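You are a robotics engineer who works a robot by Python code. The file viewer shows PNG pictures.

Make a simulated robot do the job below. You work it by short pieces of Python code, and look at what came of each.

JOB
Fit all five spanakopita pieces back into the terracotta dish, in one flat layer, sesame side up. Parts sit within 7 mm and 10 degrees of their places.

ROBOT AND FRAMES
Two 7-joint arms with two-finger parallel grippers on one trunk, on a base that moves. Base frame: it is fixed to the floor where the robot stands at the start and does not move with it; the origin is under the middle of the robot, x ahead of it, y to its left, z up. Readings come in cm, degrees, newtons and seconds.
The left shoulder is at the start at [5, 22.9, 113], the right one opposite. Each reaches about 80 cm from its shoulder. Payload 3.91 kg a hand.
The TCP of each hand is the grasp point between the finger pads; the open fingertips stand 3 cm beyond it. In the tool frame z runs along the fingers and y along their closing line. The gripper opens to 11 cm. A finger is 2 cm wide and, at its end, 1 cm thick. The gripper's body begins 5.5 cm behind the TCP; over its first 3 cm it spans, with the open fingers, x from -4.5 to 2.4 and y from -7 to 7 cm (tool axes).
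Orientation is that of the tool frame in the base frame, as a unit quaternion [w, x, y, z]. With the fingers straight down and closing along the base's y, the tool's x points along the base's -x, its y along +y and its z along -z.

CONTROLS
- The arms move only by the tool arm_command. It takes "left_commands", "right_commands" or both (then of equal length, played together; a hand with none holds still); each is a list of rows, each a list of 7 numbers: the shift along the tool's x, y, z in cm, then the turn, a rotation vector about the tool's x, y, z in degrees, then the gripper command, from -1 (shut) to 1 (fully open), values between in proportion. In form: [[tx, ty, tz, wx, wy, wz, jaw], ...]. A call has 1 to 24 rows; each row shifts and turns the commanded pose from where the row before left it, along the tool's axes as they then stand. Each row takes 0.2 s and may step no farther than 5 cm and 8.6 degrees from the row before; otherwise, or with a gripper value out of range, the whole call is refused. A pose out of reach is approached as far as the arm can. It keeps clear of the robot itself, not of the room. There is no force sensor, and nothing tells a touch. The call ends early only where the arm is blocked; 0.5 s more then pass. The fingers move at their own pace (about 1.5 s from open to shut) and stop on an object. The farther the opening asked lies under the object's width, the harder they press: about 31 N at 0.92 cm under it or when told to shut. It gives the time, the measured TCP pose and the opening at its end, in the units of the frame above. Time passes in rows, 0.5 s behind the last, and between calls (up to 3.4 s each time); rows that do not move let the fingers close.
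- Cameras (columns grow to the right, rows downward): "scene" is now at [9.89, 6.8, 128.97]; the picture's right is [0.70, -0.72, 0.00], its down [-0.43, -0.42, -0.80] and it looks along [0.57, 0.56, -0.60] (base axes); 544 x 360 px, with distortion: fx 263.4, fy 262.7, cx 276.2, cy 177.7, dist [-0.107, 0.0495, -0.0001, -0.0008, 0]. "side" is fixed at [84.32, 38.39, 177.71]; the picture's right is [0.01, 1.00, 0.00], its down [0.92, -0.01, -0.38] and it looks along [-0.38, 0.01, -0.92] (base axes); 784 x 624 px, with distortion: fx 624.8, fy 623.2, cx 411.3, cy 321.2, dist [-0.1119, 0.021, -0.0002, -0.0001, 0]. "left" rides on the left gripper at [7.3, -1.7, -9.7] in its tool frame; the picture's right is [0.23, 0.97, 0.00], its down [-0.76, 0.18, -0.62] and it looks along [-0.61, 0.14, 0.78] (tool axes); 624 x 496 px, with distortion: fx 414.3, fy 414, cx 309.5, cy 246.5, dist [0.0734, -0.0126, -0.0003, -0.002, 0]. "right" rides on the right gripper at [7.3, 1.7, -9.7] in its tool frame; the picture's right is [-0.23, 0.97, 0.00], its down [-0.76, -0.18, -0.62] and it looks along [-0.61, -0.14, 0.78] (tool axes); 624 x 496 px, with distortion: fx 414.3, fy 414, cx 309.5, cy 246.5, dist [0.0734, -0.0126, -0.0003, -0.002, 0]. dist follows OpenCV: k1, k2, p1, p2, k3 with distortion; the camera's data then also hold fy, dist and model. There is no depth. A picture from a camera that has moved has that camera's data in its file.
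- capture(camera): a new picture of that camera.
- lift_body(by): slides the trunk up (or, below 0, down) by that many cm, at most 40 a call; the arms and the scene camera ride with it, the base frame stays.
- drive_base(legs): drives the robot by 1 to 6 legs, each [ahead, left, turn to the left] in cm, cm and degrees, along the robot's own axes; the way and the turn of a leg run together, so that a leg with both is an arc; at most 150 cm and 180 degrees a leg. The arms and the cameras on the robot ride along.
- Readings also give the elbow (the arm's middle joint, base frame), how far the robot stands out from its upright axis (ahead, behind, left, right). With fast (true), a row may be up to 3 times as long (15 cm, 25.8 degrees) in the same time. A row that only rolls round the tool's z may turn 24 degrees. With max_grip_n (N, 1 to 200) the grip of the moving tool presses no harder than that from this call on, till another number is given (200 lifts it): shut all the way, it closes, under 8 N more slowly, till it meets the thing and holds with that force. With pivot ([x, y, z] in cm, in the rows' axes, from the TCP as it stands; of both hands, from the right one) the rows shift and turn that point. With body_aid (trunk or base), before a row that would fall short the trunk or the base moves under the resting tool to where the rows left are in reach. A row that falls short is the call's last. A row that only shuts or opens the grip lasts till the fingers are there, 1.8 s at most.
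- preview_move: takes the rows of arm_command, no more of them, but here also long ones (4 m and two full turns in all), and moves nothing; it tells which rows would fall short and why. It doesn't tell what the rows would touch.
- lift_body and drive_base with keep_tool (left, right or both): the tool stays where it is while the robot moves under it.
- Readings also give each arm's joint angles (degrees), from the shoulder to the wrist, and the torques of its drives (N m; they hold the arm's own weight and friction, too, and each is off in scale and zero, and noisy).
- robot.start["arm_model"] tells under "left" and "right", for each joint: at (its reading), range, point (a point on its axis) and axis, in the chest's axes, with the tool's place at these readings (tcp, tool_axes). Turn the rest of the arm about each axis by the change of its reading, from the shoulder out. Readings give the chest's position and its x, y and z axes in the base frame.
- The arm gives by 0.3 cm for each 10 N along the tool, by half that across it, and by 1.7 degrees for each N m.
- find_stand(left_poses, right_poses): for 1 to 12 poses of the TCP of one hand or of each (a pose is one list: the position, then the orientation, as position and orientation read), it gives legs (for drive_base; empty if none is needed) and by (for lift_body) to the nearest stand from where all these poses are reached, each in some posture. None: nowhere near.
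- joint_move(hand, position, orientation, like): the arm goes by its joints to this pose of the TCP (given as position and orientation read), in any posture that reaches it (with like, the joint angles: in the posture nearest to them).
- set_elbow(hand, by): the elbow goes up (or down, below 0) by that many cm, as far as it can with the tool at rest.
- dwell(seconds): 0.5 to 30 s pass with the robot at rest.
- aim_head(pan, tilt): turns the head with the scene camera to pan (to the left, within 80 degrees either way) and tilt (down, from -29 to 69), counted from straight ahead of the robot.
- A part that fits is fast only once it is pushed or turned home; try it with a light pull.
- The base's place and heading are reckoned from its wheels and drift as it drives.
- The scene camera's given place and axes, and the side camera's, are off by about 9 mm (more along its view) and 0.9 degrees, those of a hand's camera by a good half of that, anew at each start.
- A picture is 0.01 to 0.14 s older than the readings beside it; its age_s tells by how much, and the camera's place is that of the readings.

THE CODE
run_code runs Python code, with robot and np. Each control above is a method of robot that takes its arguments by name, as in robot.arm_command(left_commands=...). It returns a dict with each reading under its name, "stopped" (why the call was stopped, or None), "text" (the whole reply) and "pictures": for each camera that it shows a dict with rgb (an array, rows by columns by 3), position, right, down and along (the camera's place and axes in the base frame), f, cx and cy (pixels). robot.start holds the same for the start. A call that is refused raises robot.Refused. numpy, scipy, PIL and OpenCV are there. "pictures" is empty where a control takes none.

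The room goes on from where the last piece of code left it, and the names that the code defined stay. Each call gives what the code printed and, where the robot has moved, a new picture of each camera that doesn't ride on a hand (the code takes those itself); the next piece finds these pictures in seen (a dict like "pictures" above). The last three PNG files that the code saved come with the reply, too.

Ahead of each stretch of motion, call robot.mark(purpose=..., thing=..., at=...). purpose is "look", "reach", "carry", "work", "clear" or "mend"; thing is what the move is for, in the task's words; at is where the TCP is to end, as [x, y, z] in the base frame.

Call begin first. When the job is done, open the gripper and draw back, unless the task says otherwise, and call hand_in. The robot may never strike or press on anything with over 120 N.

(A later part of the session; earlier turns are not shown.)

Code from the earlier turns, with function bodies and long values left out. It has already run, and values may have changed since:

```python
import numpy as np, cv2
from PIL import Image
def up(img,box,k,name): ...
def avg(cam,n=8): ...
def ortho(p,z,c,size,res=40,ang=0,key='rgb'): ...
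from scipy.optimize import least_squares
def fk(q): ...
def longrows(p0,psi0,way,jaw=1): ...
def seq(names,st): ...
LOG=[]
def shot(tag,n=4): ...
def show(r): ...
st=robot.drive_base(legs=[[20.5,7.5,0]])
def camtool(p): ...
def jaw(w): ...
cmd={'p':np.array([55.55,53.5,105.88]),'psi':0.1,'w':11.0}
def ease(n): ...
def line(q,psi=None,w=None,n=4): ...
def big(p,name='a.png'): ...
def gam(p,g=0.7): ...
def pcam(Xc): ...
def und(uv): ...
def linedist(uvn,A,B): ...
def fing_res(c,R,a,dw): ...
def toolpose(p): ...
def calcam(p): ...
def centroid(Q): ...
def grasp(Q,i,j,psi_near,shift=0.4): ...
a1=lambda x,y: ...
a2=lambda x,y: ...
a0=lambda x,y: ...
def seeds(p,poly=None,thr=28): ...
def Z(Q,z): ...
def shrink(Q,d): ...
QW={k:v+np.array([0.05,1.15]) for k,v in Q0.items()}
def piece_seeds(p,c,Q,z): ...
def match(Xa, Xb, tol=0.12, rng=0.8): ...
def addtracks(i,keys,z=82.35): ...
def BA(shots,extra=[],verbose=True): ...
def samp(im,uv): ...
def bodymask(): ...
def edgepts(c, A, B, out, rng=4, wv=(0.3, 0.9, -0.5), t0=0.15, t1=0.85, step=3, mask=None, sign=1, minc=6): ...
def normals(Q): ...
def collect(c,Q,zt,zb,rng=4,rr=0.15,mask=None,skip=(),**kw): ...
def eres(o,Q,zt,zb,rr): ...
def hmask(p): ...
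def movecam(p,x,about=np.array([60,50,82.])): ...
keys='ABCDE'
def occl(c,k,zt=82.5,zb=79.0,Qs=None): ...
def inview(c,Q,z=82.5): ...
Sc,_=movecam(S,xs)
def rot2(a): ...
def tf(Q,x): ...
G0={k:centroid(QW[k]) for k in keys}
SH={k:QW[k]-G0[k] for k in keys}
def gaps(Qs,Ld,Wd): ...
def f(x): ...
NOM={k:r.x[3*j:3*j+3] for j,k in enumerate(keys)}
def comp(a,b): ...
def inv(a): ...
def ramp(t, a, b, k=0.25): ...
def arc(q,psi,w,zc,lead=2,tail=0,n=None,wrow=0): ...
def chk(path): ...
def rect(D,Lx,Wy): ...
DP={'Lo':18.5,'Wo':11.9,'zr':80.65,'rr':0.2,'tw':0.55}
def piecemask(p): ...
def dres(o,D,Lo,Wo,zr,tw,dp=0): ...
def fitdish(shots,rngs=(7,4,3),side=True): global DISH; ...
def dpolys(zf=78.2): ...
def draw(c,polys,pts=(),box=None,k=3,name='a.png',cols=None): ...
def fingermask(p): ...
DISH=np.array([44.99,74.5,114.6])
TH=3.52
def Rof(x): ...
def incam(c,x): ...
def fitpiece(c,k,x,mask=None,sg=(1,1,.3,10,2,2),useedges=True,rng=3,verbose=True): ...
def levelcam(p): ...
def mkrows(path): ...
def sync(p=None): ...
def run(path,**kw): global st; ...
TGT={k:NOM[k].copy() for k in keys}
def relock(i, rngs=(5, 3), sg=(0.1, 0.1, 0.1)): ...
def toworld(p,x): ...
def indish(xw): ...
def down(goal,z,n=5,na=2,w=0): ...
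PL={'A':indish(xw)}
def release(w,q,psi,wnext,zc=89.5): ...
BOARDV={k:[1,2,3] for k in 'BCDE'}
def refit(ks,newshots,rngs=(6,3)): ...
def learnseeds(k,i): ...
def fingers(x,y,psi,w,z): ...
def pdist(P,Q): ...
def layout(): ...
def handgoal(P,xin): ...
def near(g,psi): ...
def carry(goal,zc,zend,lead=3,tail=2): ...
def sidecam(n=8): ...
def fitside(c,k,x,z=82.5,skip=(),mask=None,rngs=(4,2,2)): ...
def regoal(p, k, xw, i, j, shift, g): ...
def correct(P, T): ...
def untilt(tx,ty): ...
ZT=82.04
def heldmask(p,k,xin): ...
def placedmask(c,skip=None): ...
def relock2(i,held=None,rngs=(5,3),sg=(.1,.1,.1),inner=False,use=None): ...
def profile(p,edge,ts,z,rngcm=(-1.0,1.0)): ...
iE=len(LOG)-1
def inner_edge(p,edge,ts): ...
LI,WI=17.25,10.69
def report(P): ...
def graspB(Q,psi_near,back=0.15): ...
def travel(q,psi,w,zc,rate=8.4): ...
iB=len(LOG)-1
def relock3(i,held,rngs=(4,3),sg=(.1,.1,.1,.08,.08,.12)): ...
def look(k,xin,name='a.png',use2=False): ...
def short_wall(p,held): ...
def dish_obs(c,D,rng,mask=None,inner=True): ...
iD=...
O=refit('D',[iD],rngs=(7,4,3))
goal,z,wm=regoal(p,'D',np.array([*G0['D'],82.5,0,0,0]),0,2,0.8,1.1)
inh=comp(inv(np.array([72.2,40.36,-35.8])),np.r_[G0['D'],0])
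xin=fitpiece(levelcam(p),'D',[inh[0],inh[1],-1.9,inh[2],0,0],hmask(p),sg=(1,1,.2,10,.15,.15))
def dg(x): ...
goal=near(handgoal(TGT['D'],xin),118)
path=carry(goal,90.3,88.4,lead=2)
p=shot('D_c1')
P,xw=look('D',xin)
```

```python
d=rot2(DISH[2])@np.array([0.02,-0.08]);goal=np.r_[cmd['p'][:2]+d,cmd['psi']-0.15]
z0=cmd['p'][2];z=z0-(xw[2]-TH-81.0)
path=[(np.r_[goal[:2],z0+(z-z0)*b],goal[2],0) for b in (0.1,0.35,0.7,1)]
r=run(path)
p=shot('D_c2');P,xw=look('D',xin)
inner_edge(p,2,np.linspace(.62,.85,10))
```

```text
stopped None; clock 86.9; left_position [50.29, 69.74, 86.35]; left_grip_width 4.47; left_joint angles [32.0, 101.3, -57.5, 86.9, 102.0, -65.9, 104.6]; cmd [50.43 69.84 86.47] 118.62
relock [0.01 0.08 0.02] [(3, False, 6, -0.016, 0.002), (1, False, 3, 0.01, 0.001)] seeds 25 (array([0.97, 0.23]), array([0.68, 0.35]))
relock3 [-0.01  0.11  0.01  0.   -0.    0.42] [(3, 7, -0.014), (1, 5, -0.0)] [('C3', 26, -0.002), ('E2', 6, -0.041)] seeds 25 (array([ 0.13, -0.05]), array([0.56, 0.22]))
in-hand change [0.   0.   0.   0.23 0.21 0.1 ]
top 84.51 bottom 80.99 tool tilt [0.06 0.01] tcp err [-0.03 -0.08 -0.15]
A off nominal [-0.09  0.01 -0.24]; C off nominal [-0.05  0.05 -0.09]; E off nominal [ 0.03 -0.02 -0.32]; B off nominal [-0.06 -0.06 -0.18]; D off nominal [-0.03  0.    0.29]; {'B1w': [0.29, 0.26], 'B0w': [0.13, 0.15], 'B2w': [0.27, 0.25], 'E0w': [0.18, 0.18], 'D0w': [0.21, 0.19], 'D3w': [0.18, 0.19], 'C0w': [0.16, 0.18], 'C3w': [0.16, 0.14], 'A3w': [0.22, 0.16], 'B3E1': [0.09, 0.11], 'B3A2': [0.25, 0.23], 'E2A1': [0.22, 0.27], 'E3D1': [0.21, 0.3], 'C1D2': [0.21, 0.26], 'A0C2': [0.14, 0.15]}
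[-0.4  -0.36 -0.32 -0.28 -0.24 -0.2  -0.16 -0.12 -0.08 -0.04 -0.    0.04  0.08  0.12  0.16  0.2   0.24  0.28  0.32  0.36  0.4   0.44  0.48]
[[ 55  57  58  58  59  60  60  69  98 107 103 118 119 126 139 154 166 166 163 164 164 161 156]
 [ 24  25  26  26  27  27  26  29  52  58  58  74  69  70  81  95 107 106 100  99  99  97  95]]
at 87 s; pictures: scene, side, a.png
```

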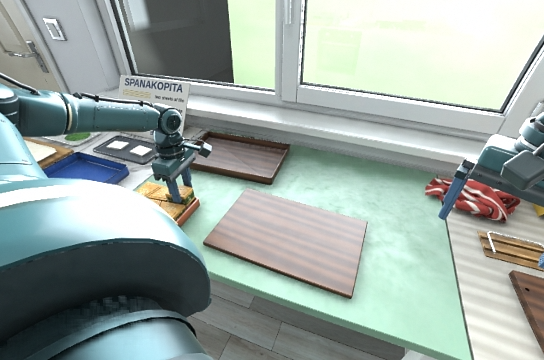

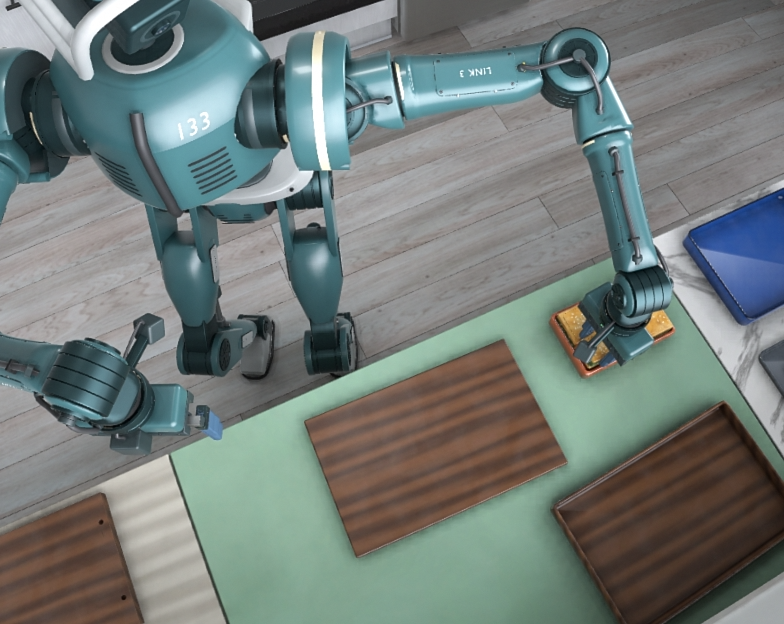

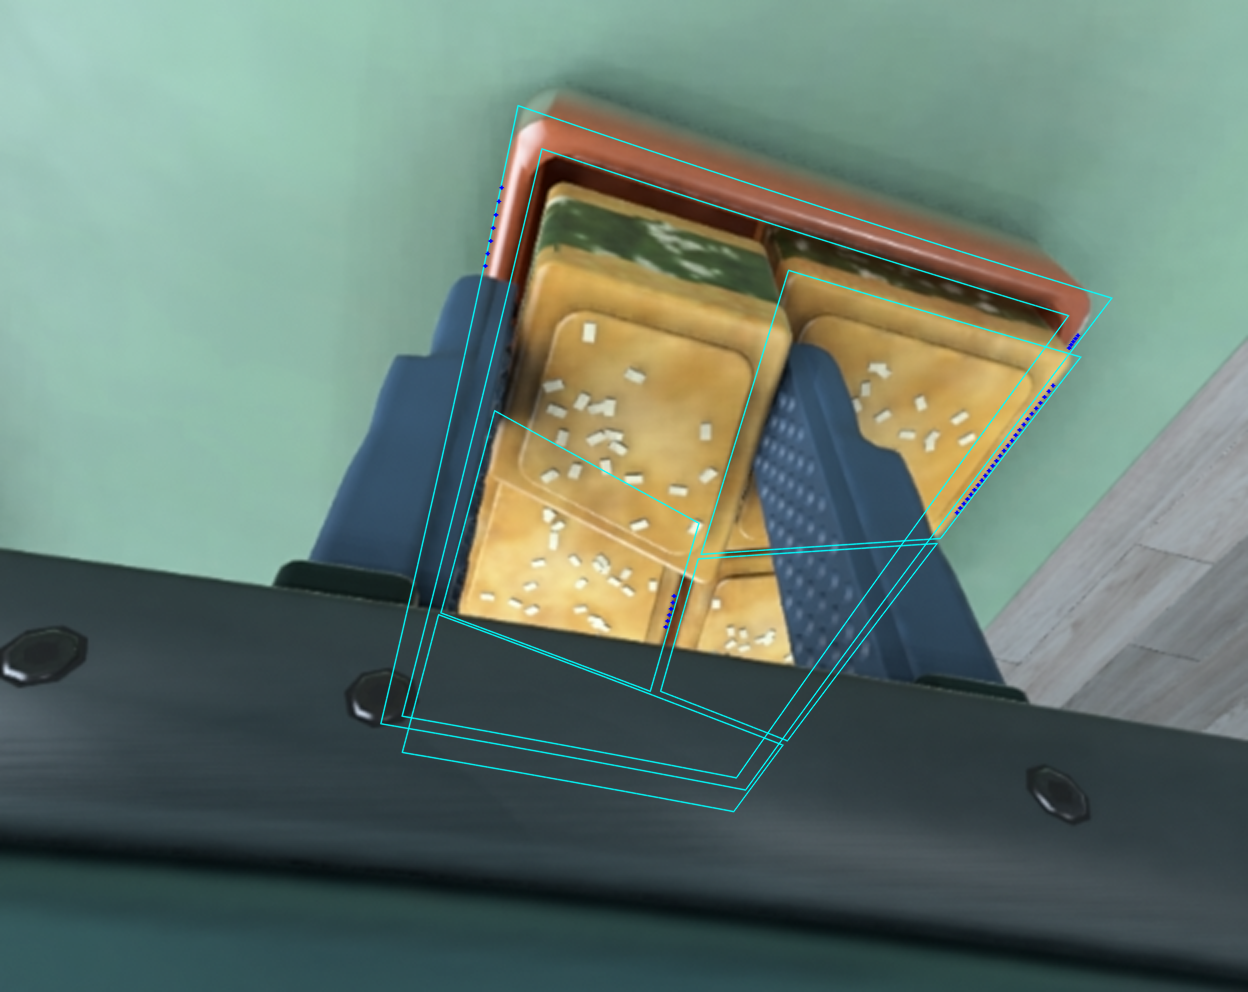

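```python
d=rot2(DISH[2])@np.array([0.03,0.0]);goal=np.r_[cmd['p'][:2]+d,cmd['psi']]
z0=cmd['p'][2];z=z0-(p['pose'][0][2]-85.35)
path=[(np.r_[goal[:2],z0+(z-z0)*b],goal[2],0) for b in (0.25,0.7,1)]
r=run(path)
p=shot('D_set');P,xw=look('D',xin)
```

```text
stopped None; clock 87.8; left_position [50.34, 69.7, 85.49]; left_grip_width 4.47; left_joint angles [31.6, 100.4, -58.1, 86.5, 101.6, -65.1, 104.7]; cmd [50.42 69.87 85.5 ] 118.62
relock [-0.01 -0.05 -0.03] [(3, False, 4, -0.02, 0.002), (1, False, 3, 0.014, 0.0)] seeds 16 (array([1.1 , 0.38]), array([0.96, 0.52]))
relock3 [-0.03 -0.02 -0.04 -0.01 -0.01  0.49] [(3, 5, -0.017), (1, 5, 0.001)] [('C3', 27, -0.001), ('E2', 6, -0.033)] seeds 16 (array([ 0.11, -0.05]), array([0.41, 0.22]))
in-hand change [ 0.01  0.   -0.01  0.23  0.25  0.14]
top 83.64 bottom 80.12 tool tilt [-0.1  -0.12] tcp err [ 0.03 -0.24 -0.04]
A off nominal [-0.09  0.01 -0.24]; C off nominal [-0.05  0.05 -0.09]; E off nominal [ 0.03 -0.02 -0.32]; B off nominal [-0.06 -0.06 -0.18]; D off nominal [-0.18  0.04  0.4 ]; {'B1w': [0.29, 0.26], 'B0w': [0.13, 0.15], 'B2w': [0.27, 0.25], 'E0w': [0.18, 0.18], 'D0w': [0.24, 0.24], 'D3w': [0.03, 0.05], 'C0w': [0.16, 0.18], 'C3w': [0.16, 0.14], 'A3w': [0.22, 0.16], 'B3E1': [0.09, 0.11], 'B3A2': [0.25, 0.23], 'E2A1': [0.22, 0.27], 'E3D1': [0.36, 0.46], 'C1D2': [0.15, 0.21], 'A0C2': [0.14, 0.15]}
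at 88 s; pictures: scene, side, a.png
```

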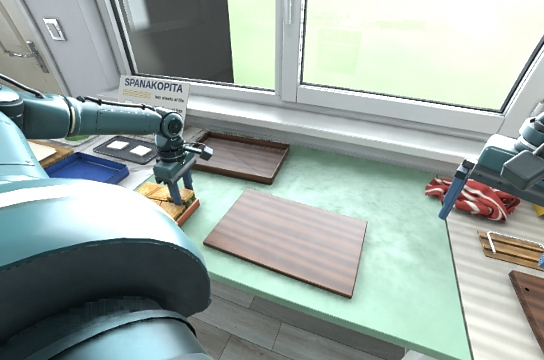

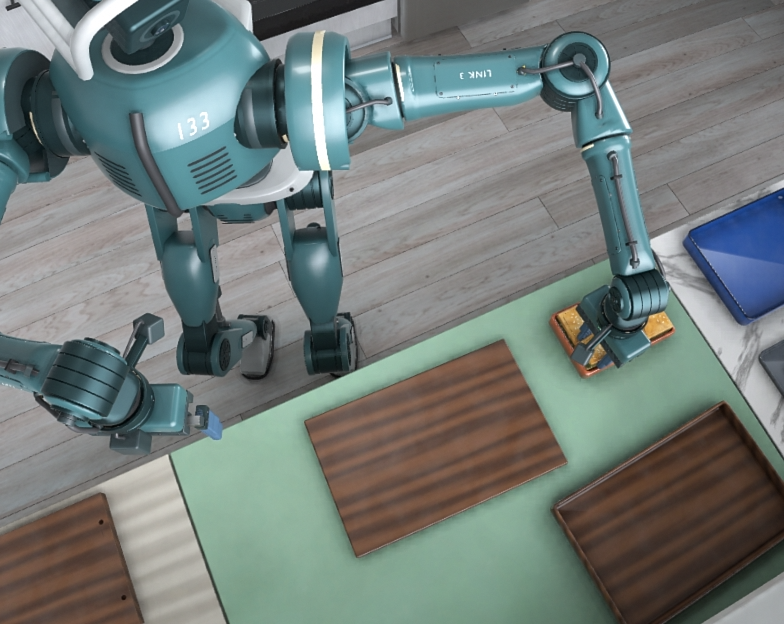

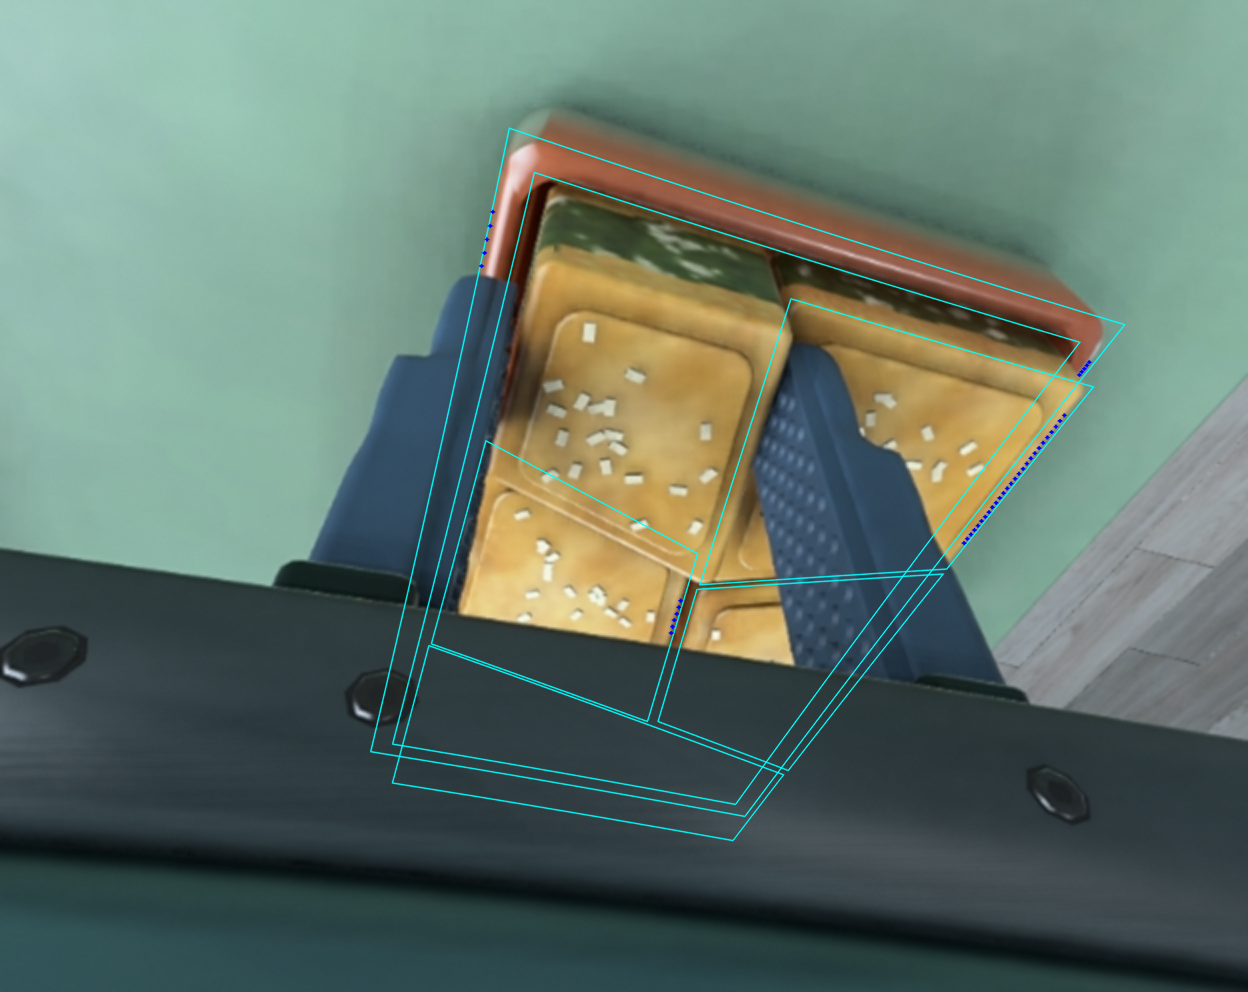

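```python
d=rot2(DISH[2])@np.array([0.09,0.0]);p0=cmd['p']+[d[0],d[1],-0.05];ps=cmd['psi']
robot.mark(purpose='clear',thing='last spanakopita piece',at=[float(p0[0]),float(p0[1]),float(p0[2]+3.5)])
r=run([(p0,ps,0),(p0,ps,0),(p0,ps,5.2),(p0+[0,0,1.0],ps,5.6),(p0+[0,0,2.5],ps,7),(p0+[0,0,3.5],ps,8)])
p=shot('D_rel');O=relock2(len(LOG)-1,use=['A','E','C','B']);x0=comp(DISH,P)
xa=fitpiece(calcam(p),'D',[x0[0],x0[1],ZT,x0[2],0,0],hmask(p),sg=(1,1,.5,10,3,3));PL['D']=indish(xa);report(PL)
draw(calcam(p),dpolys(78.5)[:1]+[Z(tf(SH[j],comp(DISH,PL[j])),ZT) for j in PL],[o['uv'] for o in O],None,2,'a.png')
```

```text
stopped None; clock 89.6; left_position [50.29, 69.76, 88.93]; left_grip_width 8.0; left_joint angles [33.0, 103.0, -55.1, 87.5, 102.7, -69.8, 104.3]; cmd [50.38 69.95 88.95] 118.62
relock [ 0.03  0.05 -0.06] [(3, False, 53, -0.001, 0.005)] seeds 58 (array([0.27, 0.46]), array([1.5, 1.5]))
D [ 49.91  70.46  81.92 154.62  -0.16  -0.29] seeds 17 rms 0.48 [(1, np.True_, 24, -0.0), (2, np.True_, 27, -0.004)]
A off nominal [-0.09  0.01 -0.24]; C off nominal [-0.05  0.05 -0.09]; E off nominal [ 0.03 -0.02 -0.32]; B off nominal [-0.06 -0.06 -0.18]; D off nominal [ 0.08 -0.05  0.33]; {'B1w': [0.29, 0.26], 'B0w': [0.13, 0.15], 'B2w': [0.27, 0.25], 'E0w': [0.18, 0.18], 'D0w': [0.15, 0.14], 'D3w': [0.29, 0.3], 'C0w': [0.16, 0.18], 'C3w': [0.16, 0.14], 'A3w': [0.22, 0.16], 'B3E1': [0.09, 0.11], 'B3A2': [0.25, 0.23], 'E2A1': [0.22, 0.27], 'E3D1': [0.09, 0.18], 'C1D2': [0.28, 0.33], 'A0C2': [0.14, 0.15]}
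at 90 s; pictures: scene, side, a.png
```

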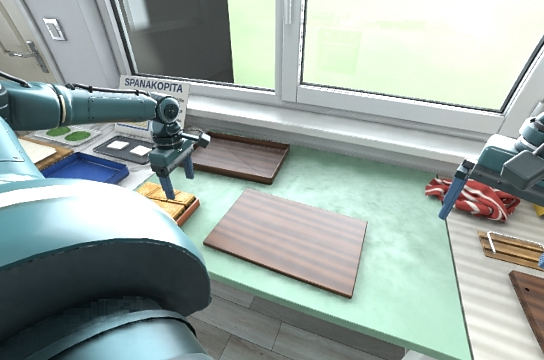

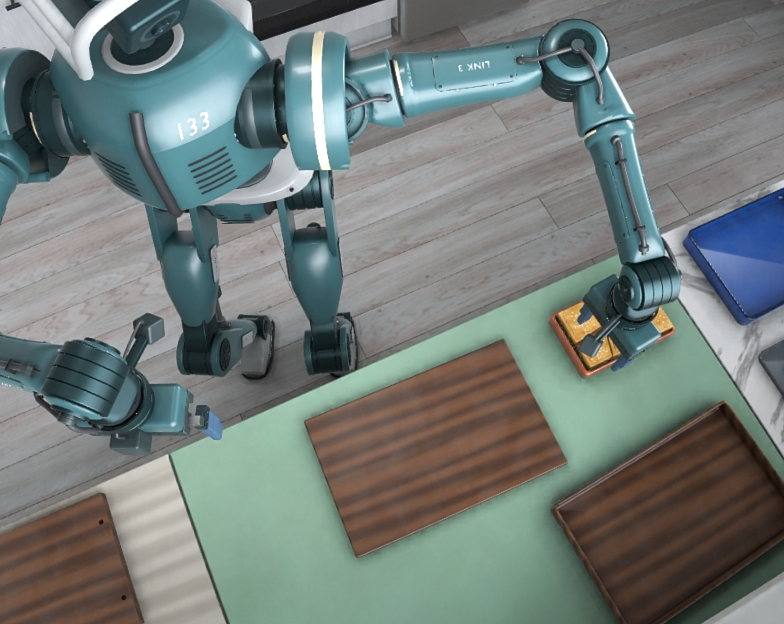

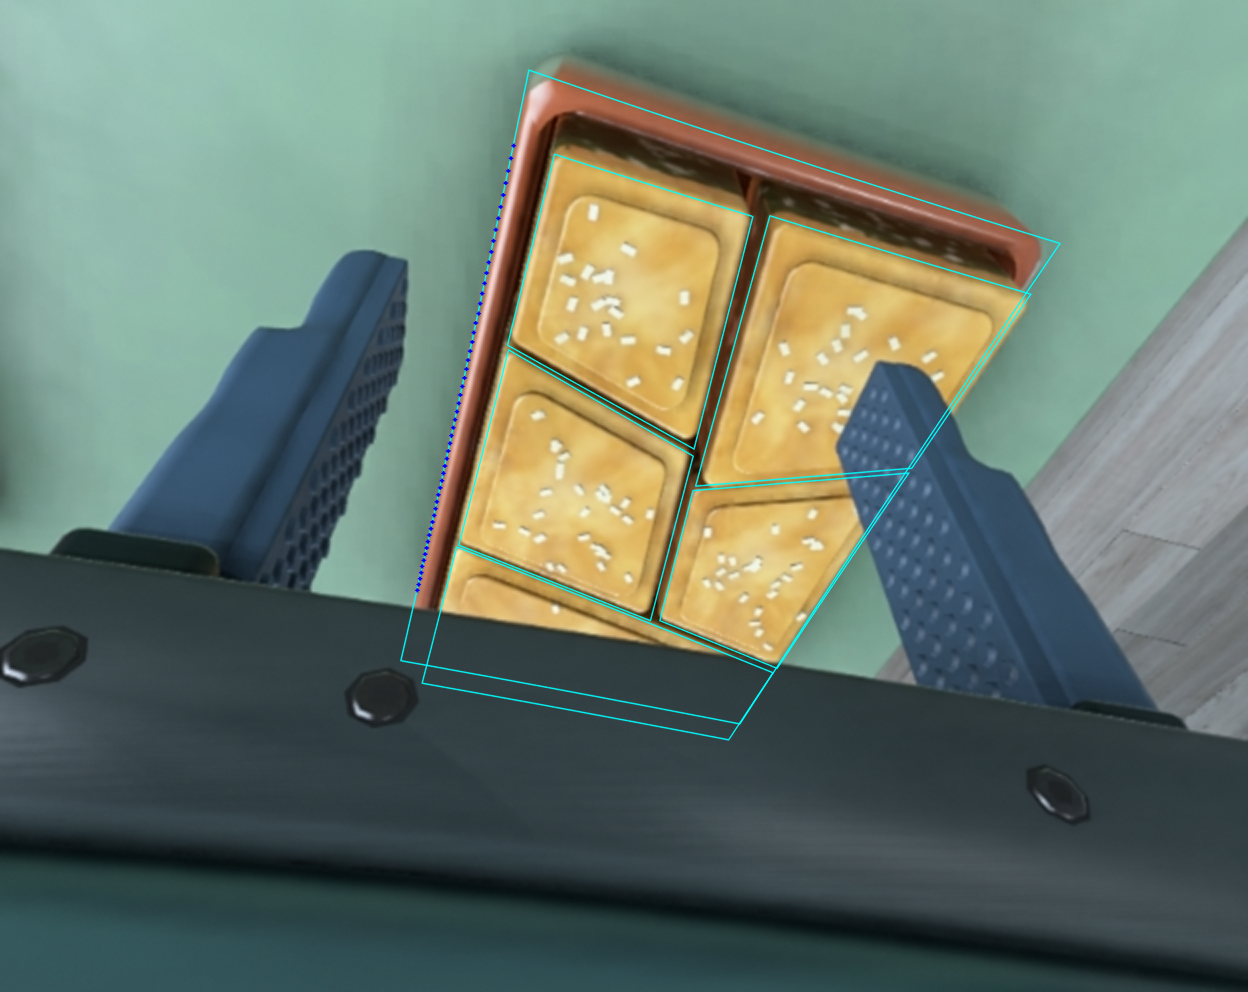

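```python
q=np.array([46.0,55.0,102.0]);p0=cmd['p'].copy();n=8;t=np.arange(1,n+1.);a=ramp(t,0.5,n,0.3);b=ramp(t,0,n-1,0.3)
path=[(np.r_[p0[:2]+(q-p0)[:2]*a[i],p0[2]+(q[2]-p0[2])*b[i]],cmd['psi']-28*a[i],11) for i in range(n)];chk(path)
robot.mark(purpose='clear',thing='terracotta dish',at=[46.0,55.0,102.0])
r=run(path)
# each piece in the last hand picture
pr=LOG[-1];c=calcam(pr)
for k in 'ACDE':
    x0=comp(DISH,PL[k]);xa=fitpiece(c,k,[x0[0],x0[1],ZT,x0[2],0,0],hmask(pr),sg=(1,1,.3,10,1,1),useedges=False);d=indish(xa)-NOM[k];d[2]=(d[2]+180)%360-180;print('   off',d)
S3=sidecam()
for cc in (Sc,S3):
    O=dish_obs(cc,DISH,3,inner=False);print([(o['i'],float(np.median(dres(o,DISH,DP['Lo'],DP['Wo'],DP['zr'],DP['tw'])).round(3))) for o in O])
draw(S3,[Z(tf(SH[k],comp(DISH,NOM[k])),ZT) for k in keys],[],(540,260,690,390),7,'a.png')
Image.fromarray(ortho(S3,ZT,DISH[:2],(24,17),45,ang=DISH[2])).save('b.png')
sc2=avg('scene',4);up(sc2['rgb'],(110,150,230,250),8,'c.png')
```

```text
8 max step 3.99 5.33 every row is in reach
stopped None; clock 91.7; left_position [46.0, 54.73, 102.02]; left_grip_width 11.02; left_joint angles [43.5, 121.3, -43.6, 122.7, 110.9, -81.7, 99.7]; cmd [ 46.  55. 102.] 90.62
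A [ 41.92  73.88  81.99 118.01  -0.15   0.13] seeds 21 rms 0.13 []
   off [-0.07  0.01 -0.12]
C [45.01 68.56 82.04  1.19  0.18 -0.28] seeds 15 rms 0.12 []
   off [ 0.05  0.21 -0.24]
D [ 49.92  70.44  81.96 154.71   0.14  -0.08] seeds 17 rms 0.48 []
   off [ 0.05 -0.06  0.41]
E [47.31 75.54 81.98 98.04  0.06  0.37] seeds 22 rms 0.12 []
   off [ 0.03 -0.09 -0.15]
[(0, 0.076), (1, -0.066)]
[(0, 0.044), (1, -0.309)]
at 92 s; pictures: scene, side, a.png, b.png, c.png
```

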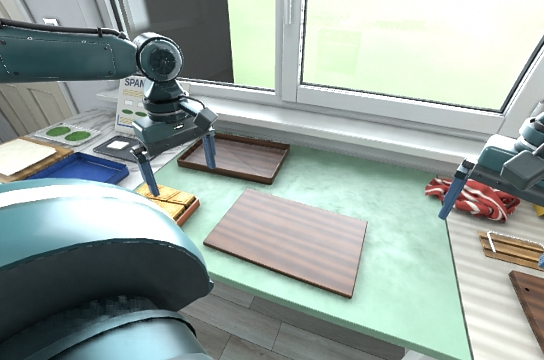

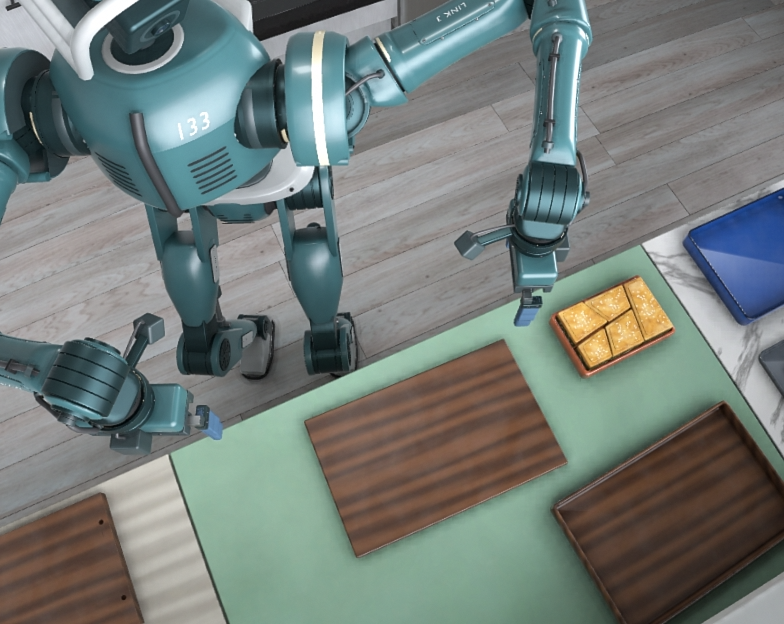

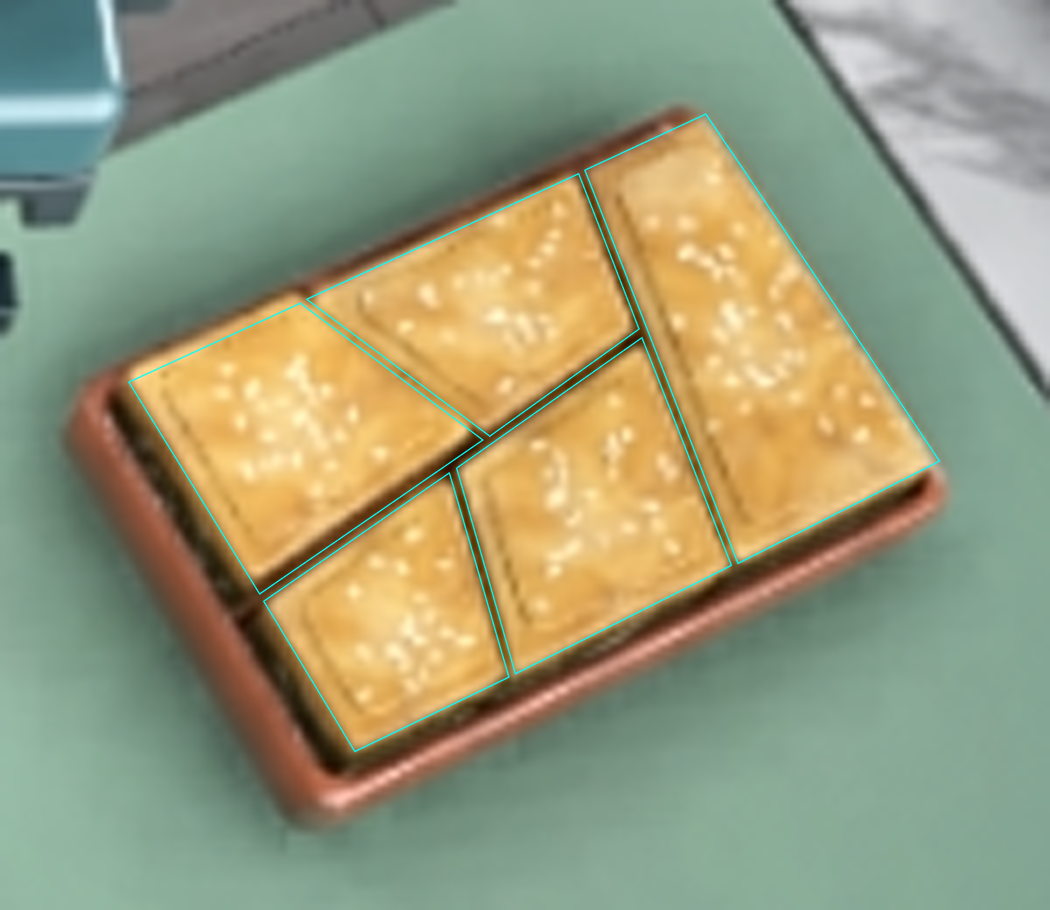

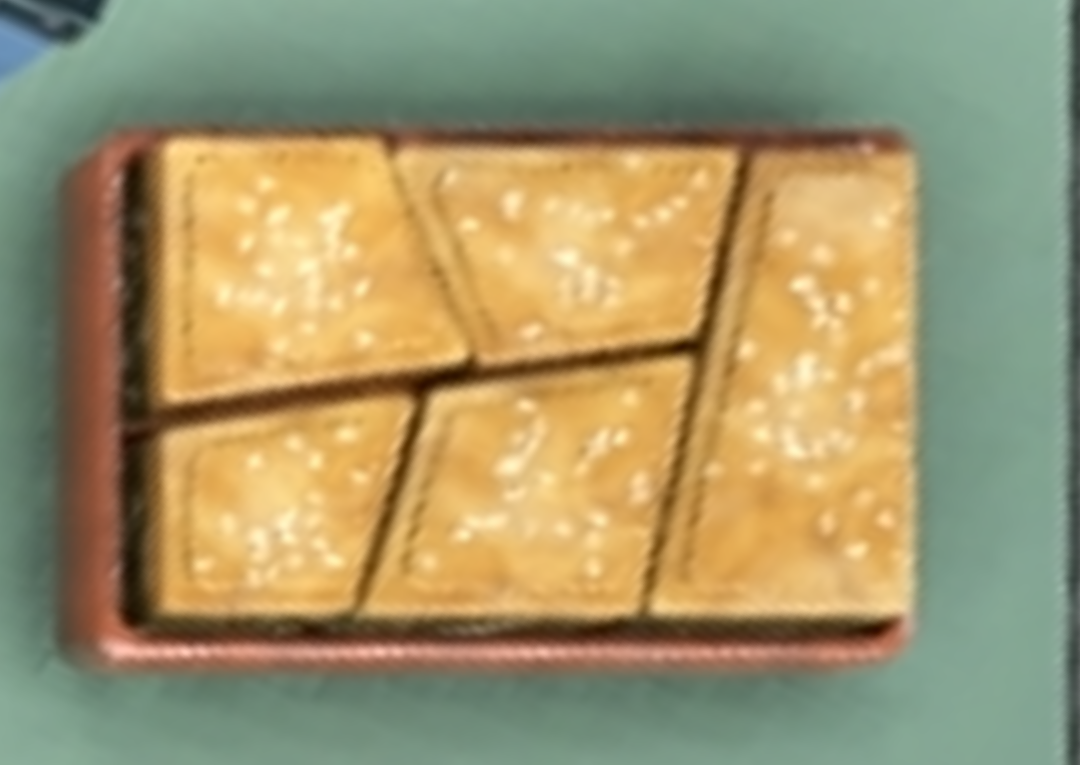

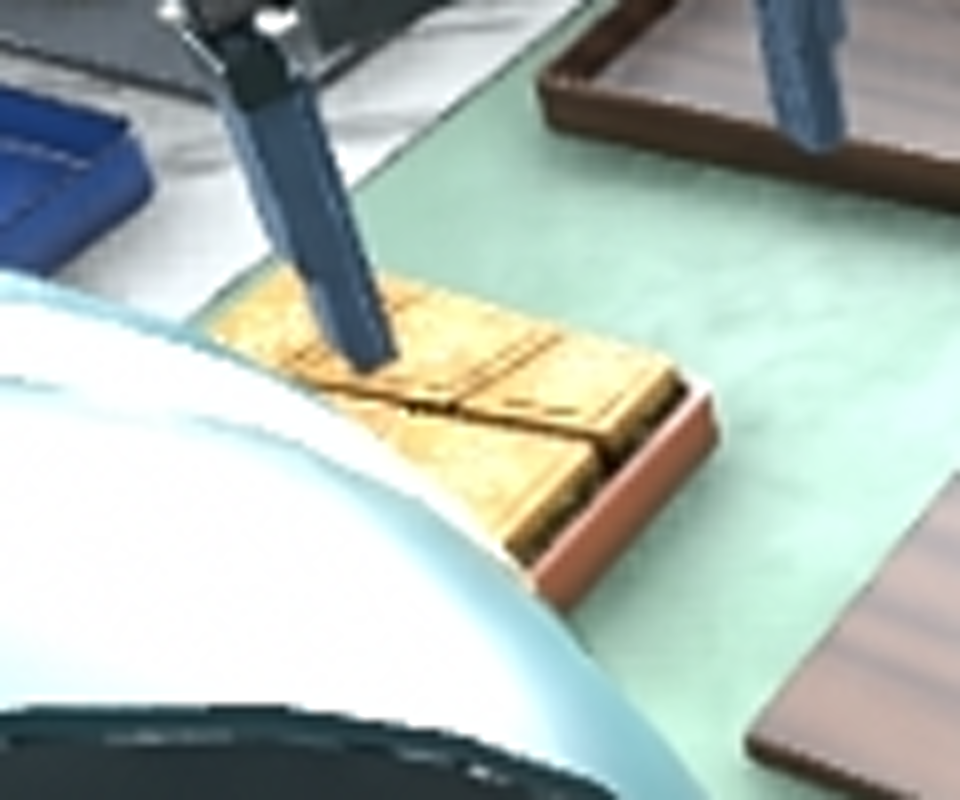

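Request:
hand_in()

```text
Handed in.
```

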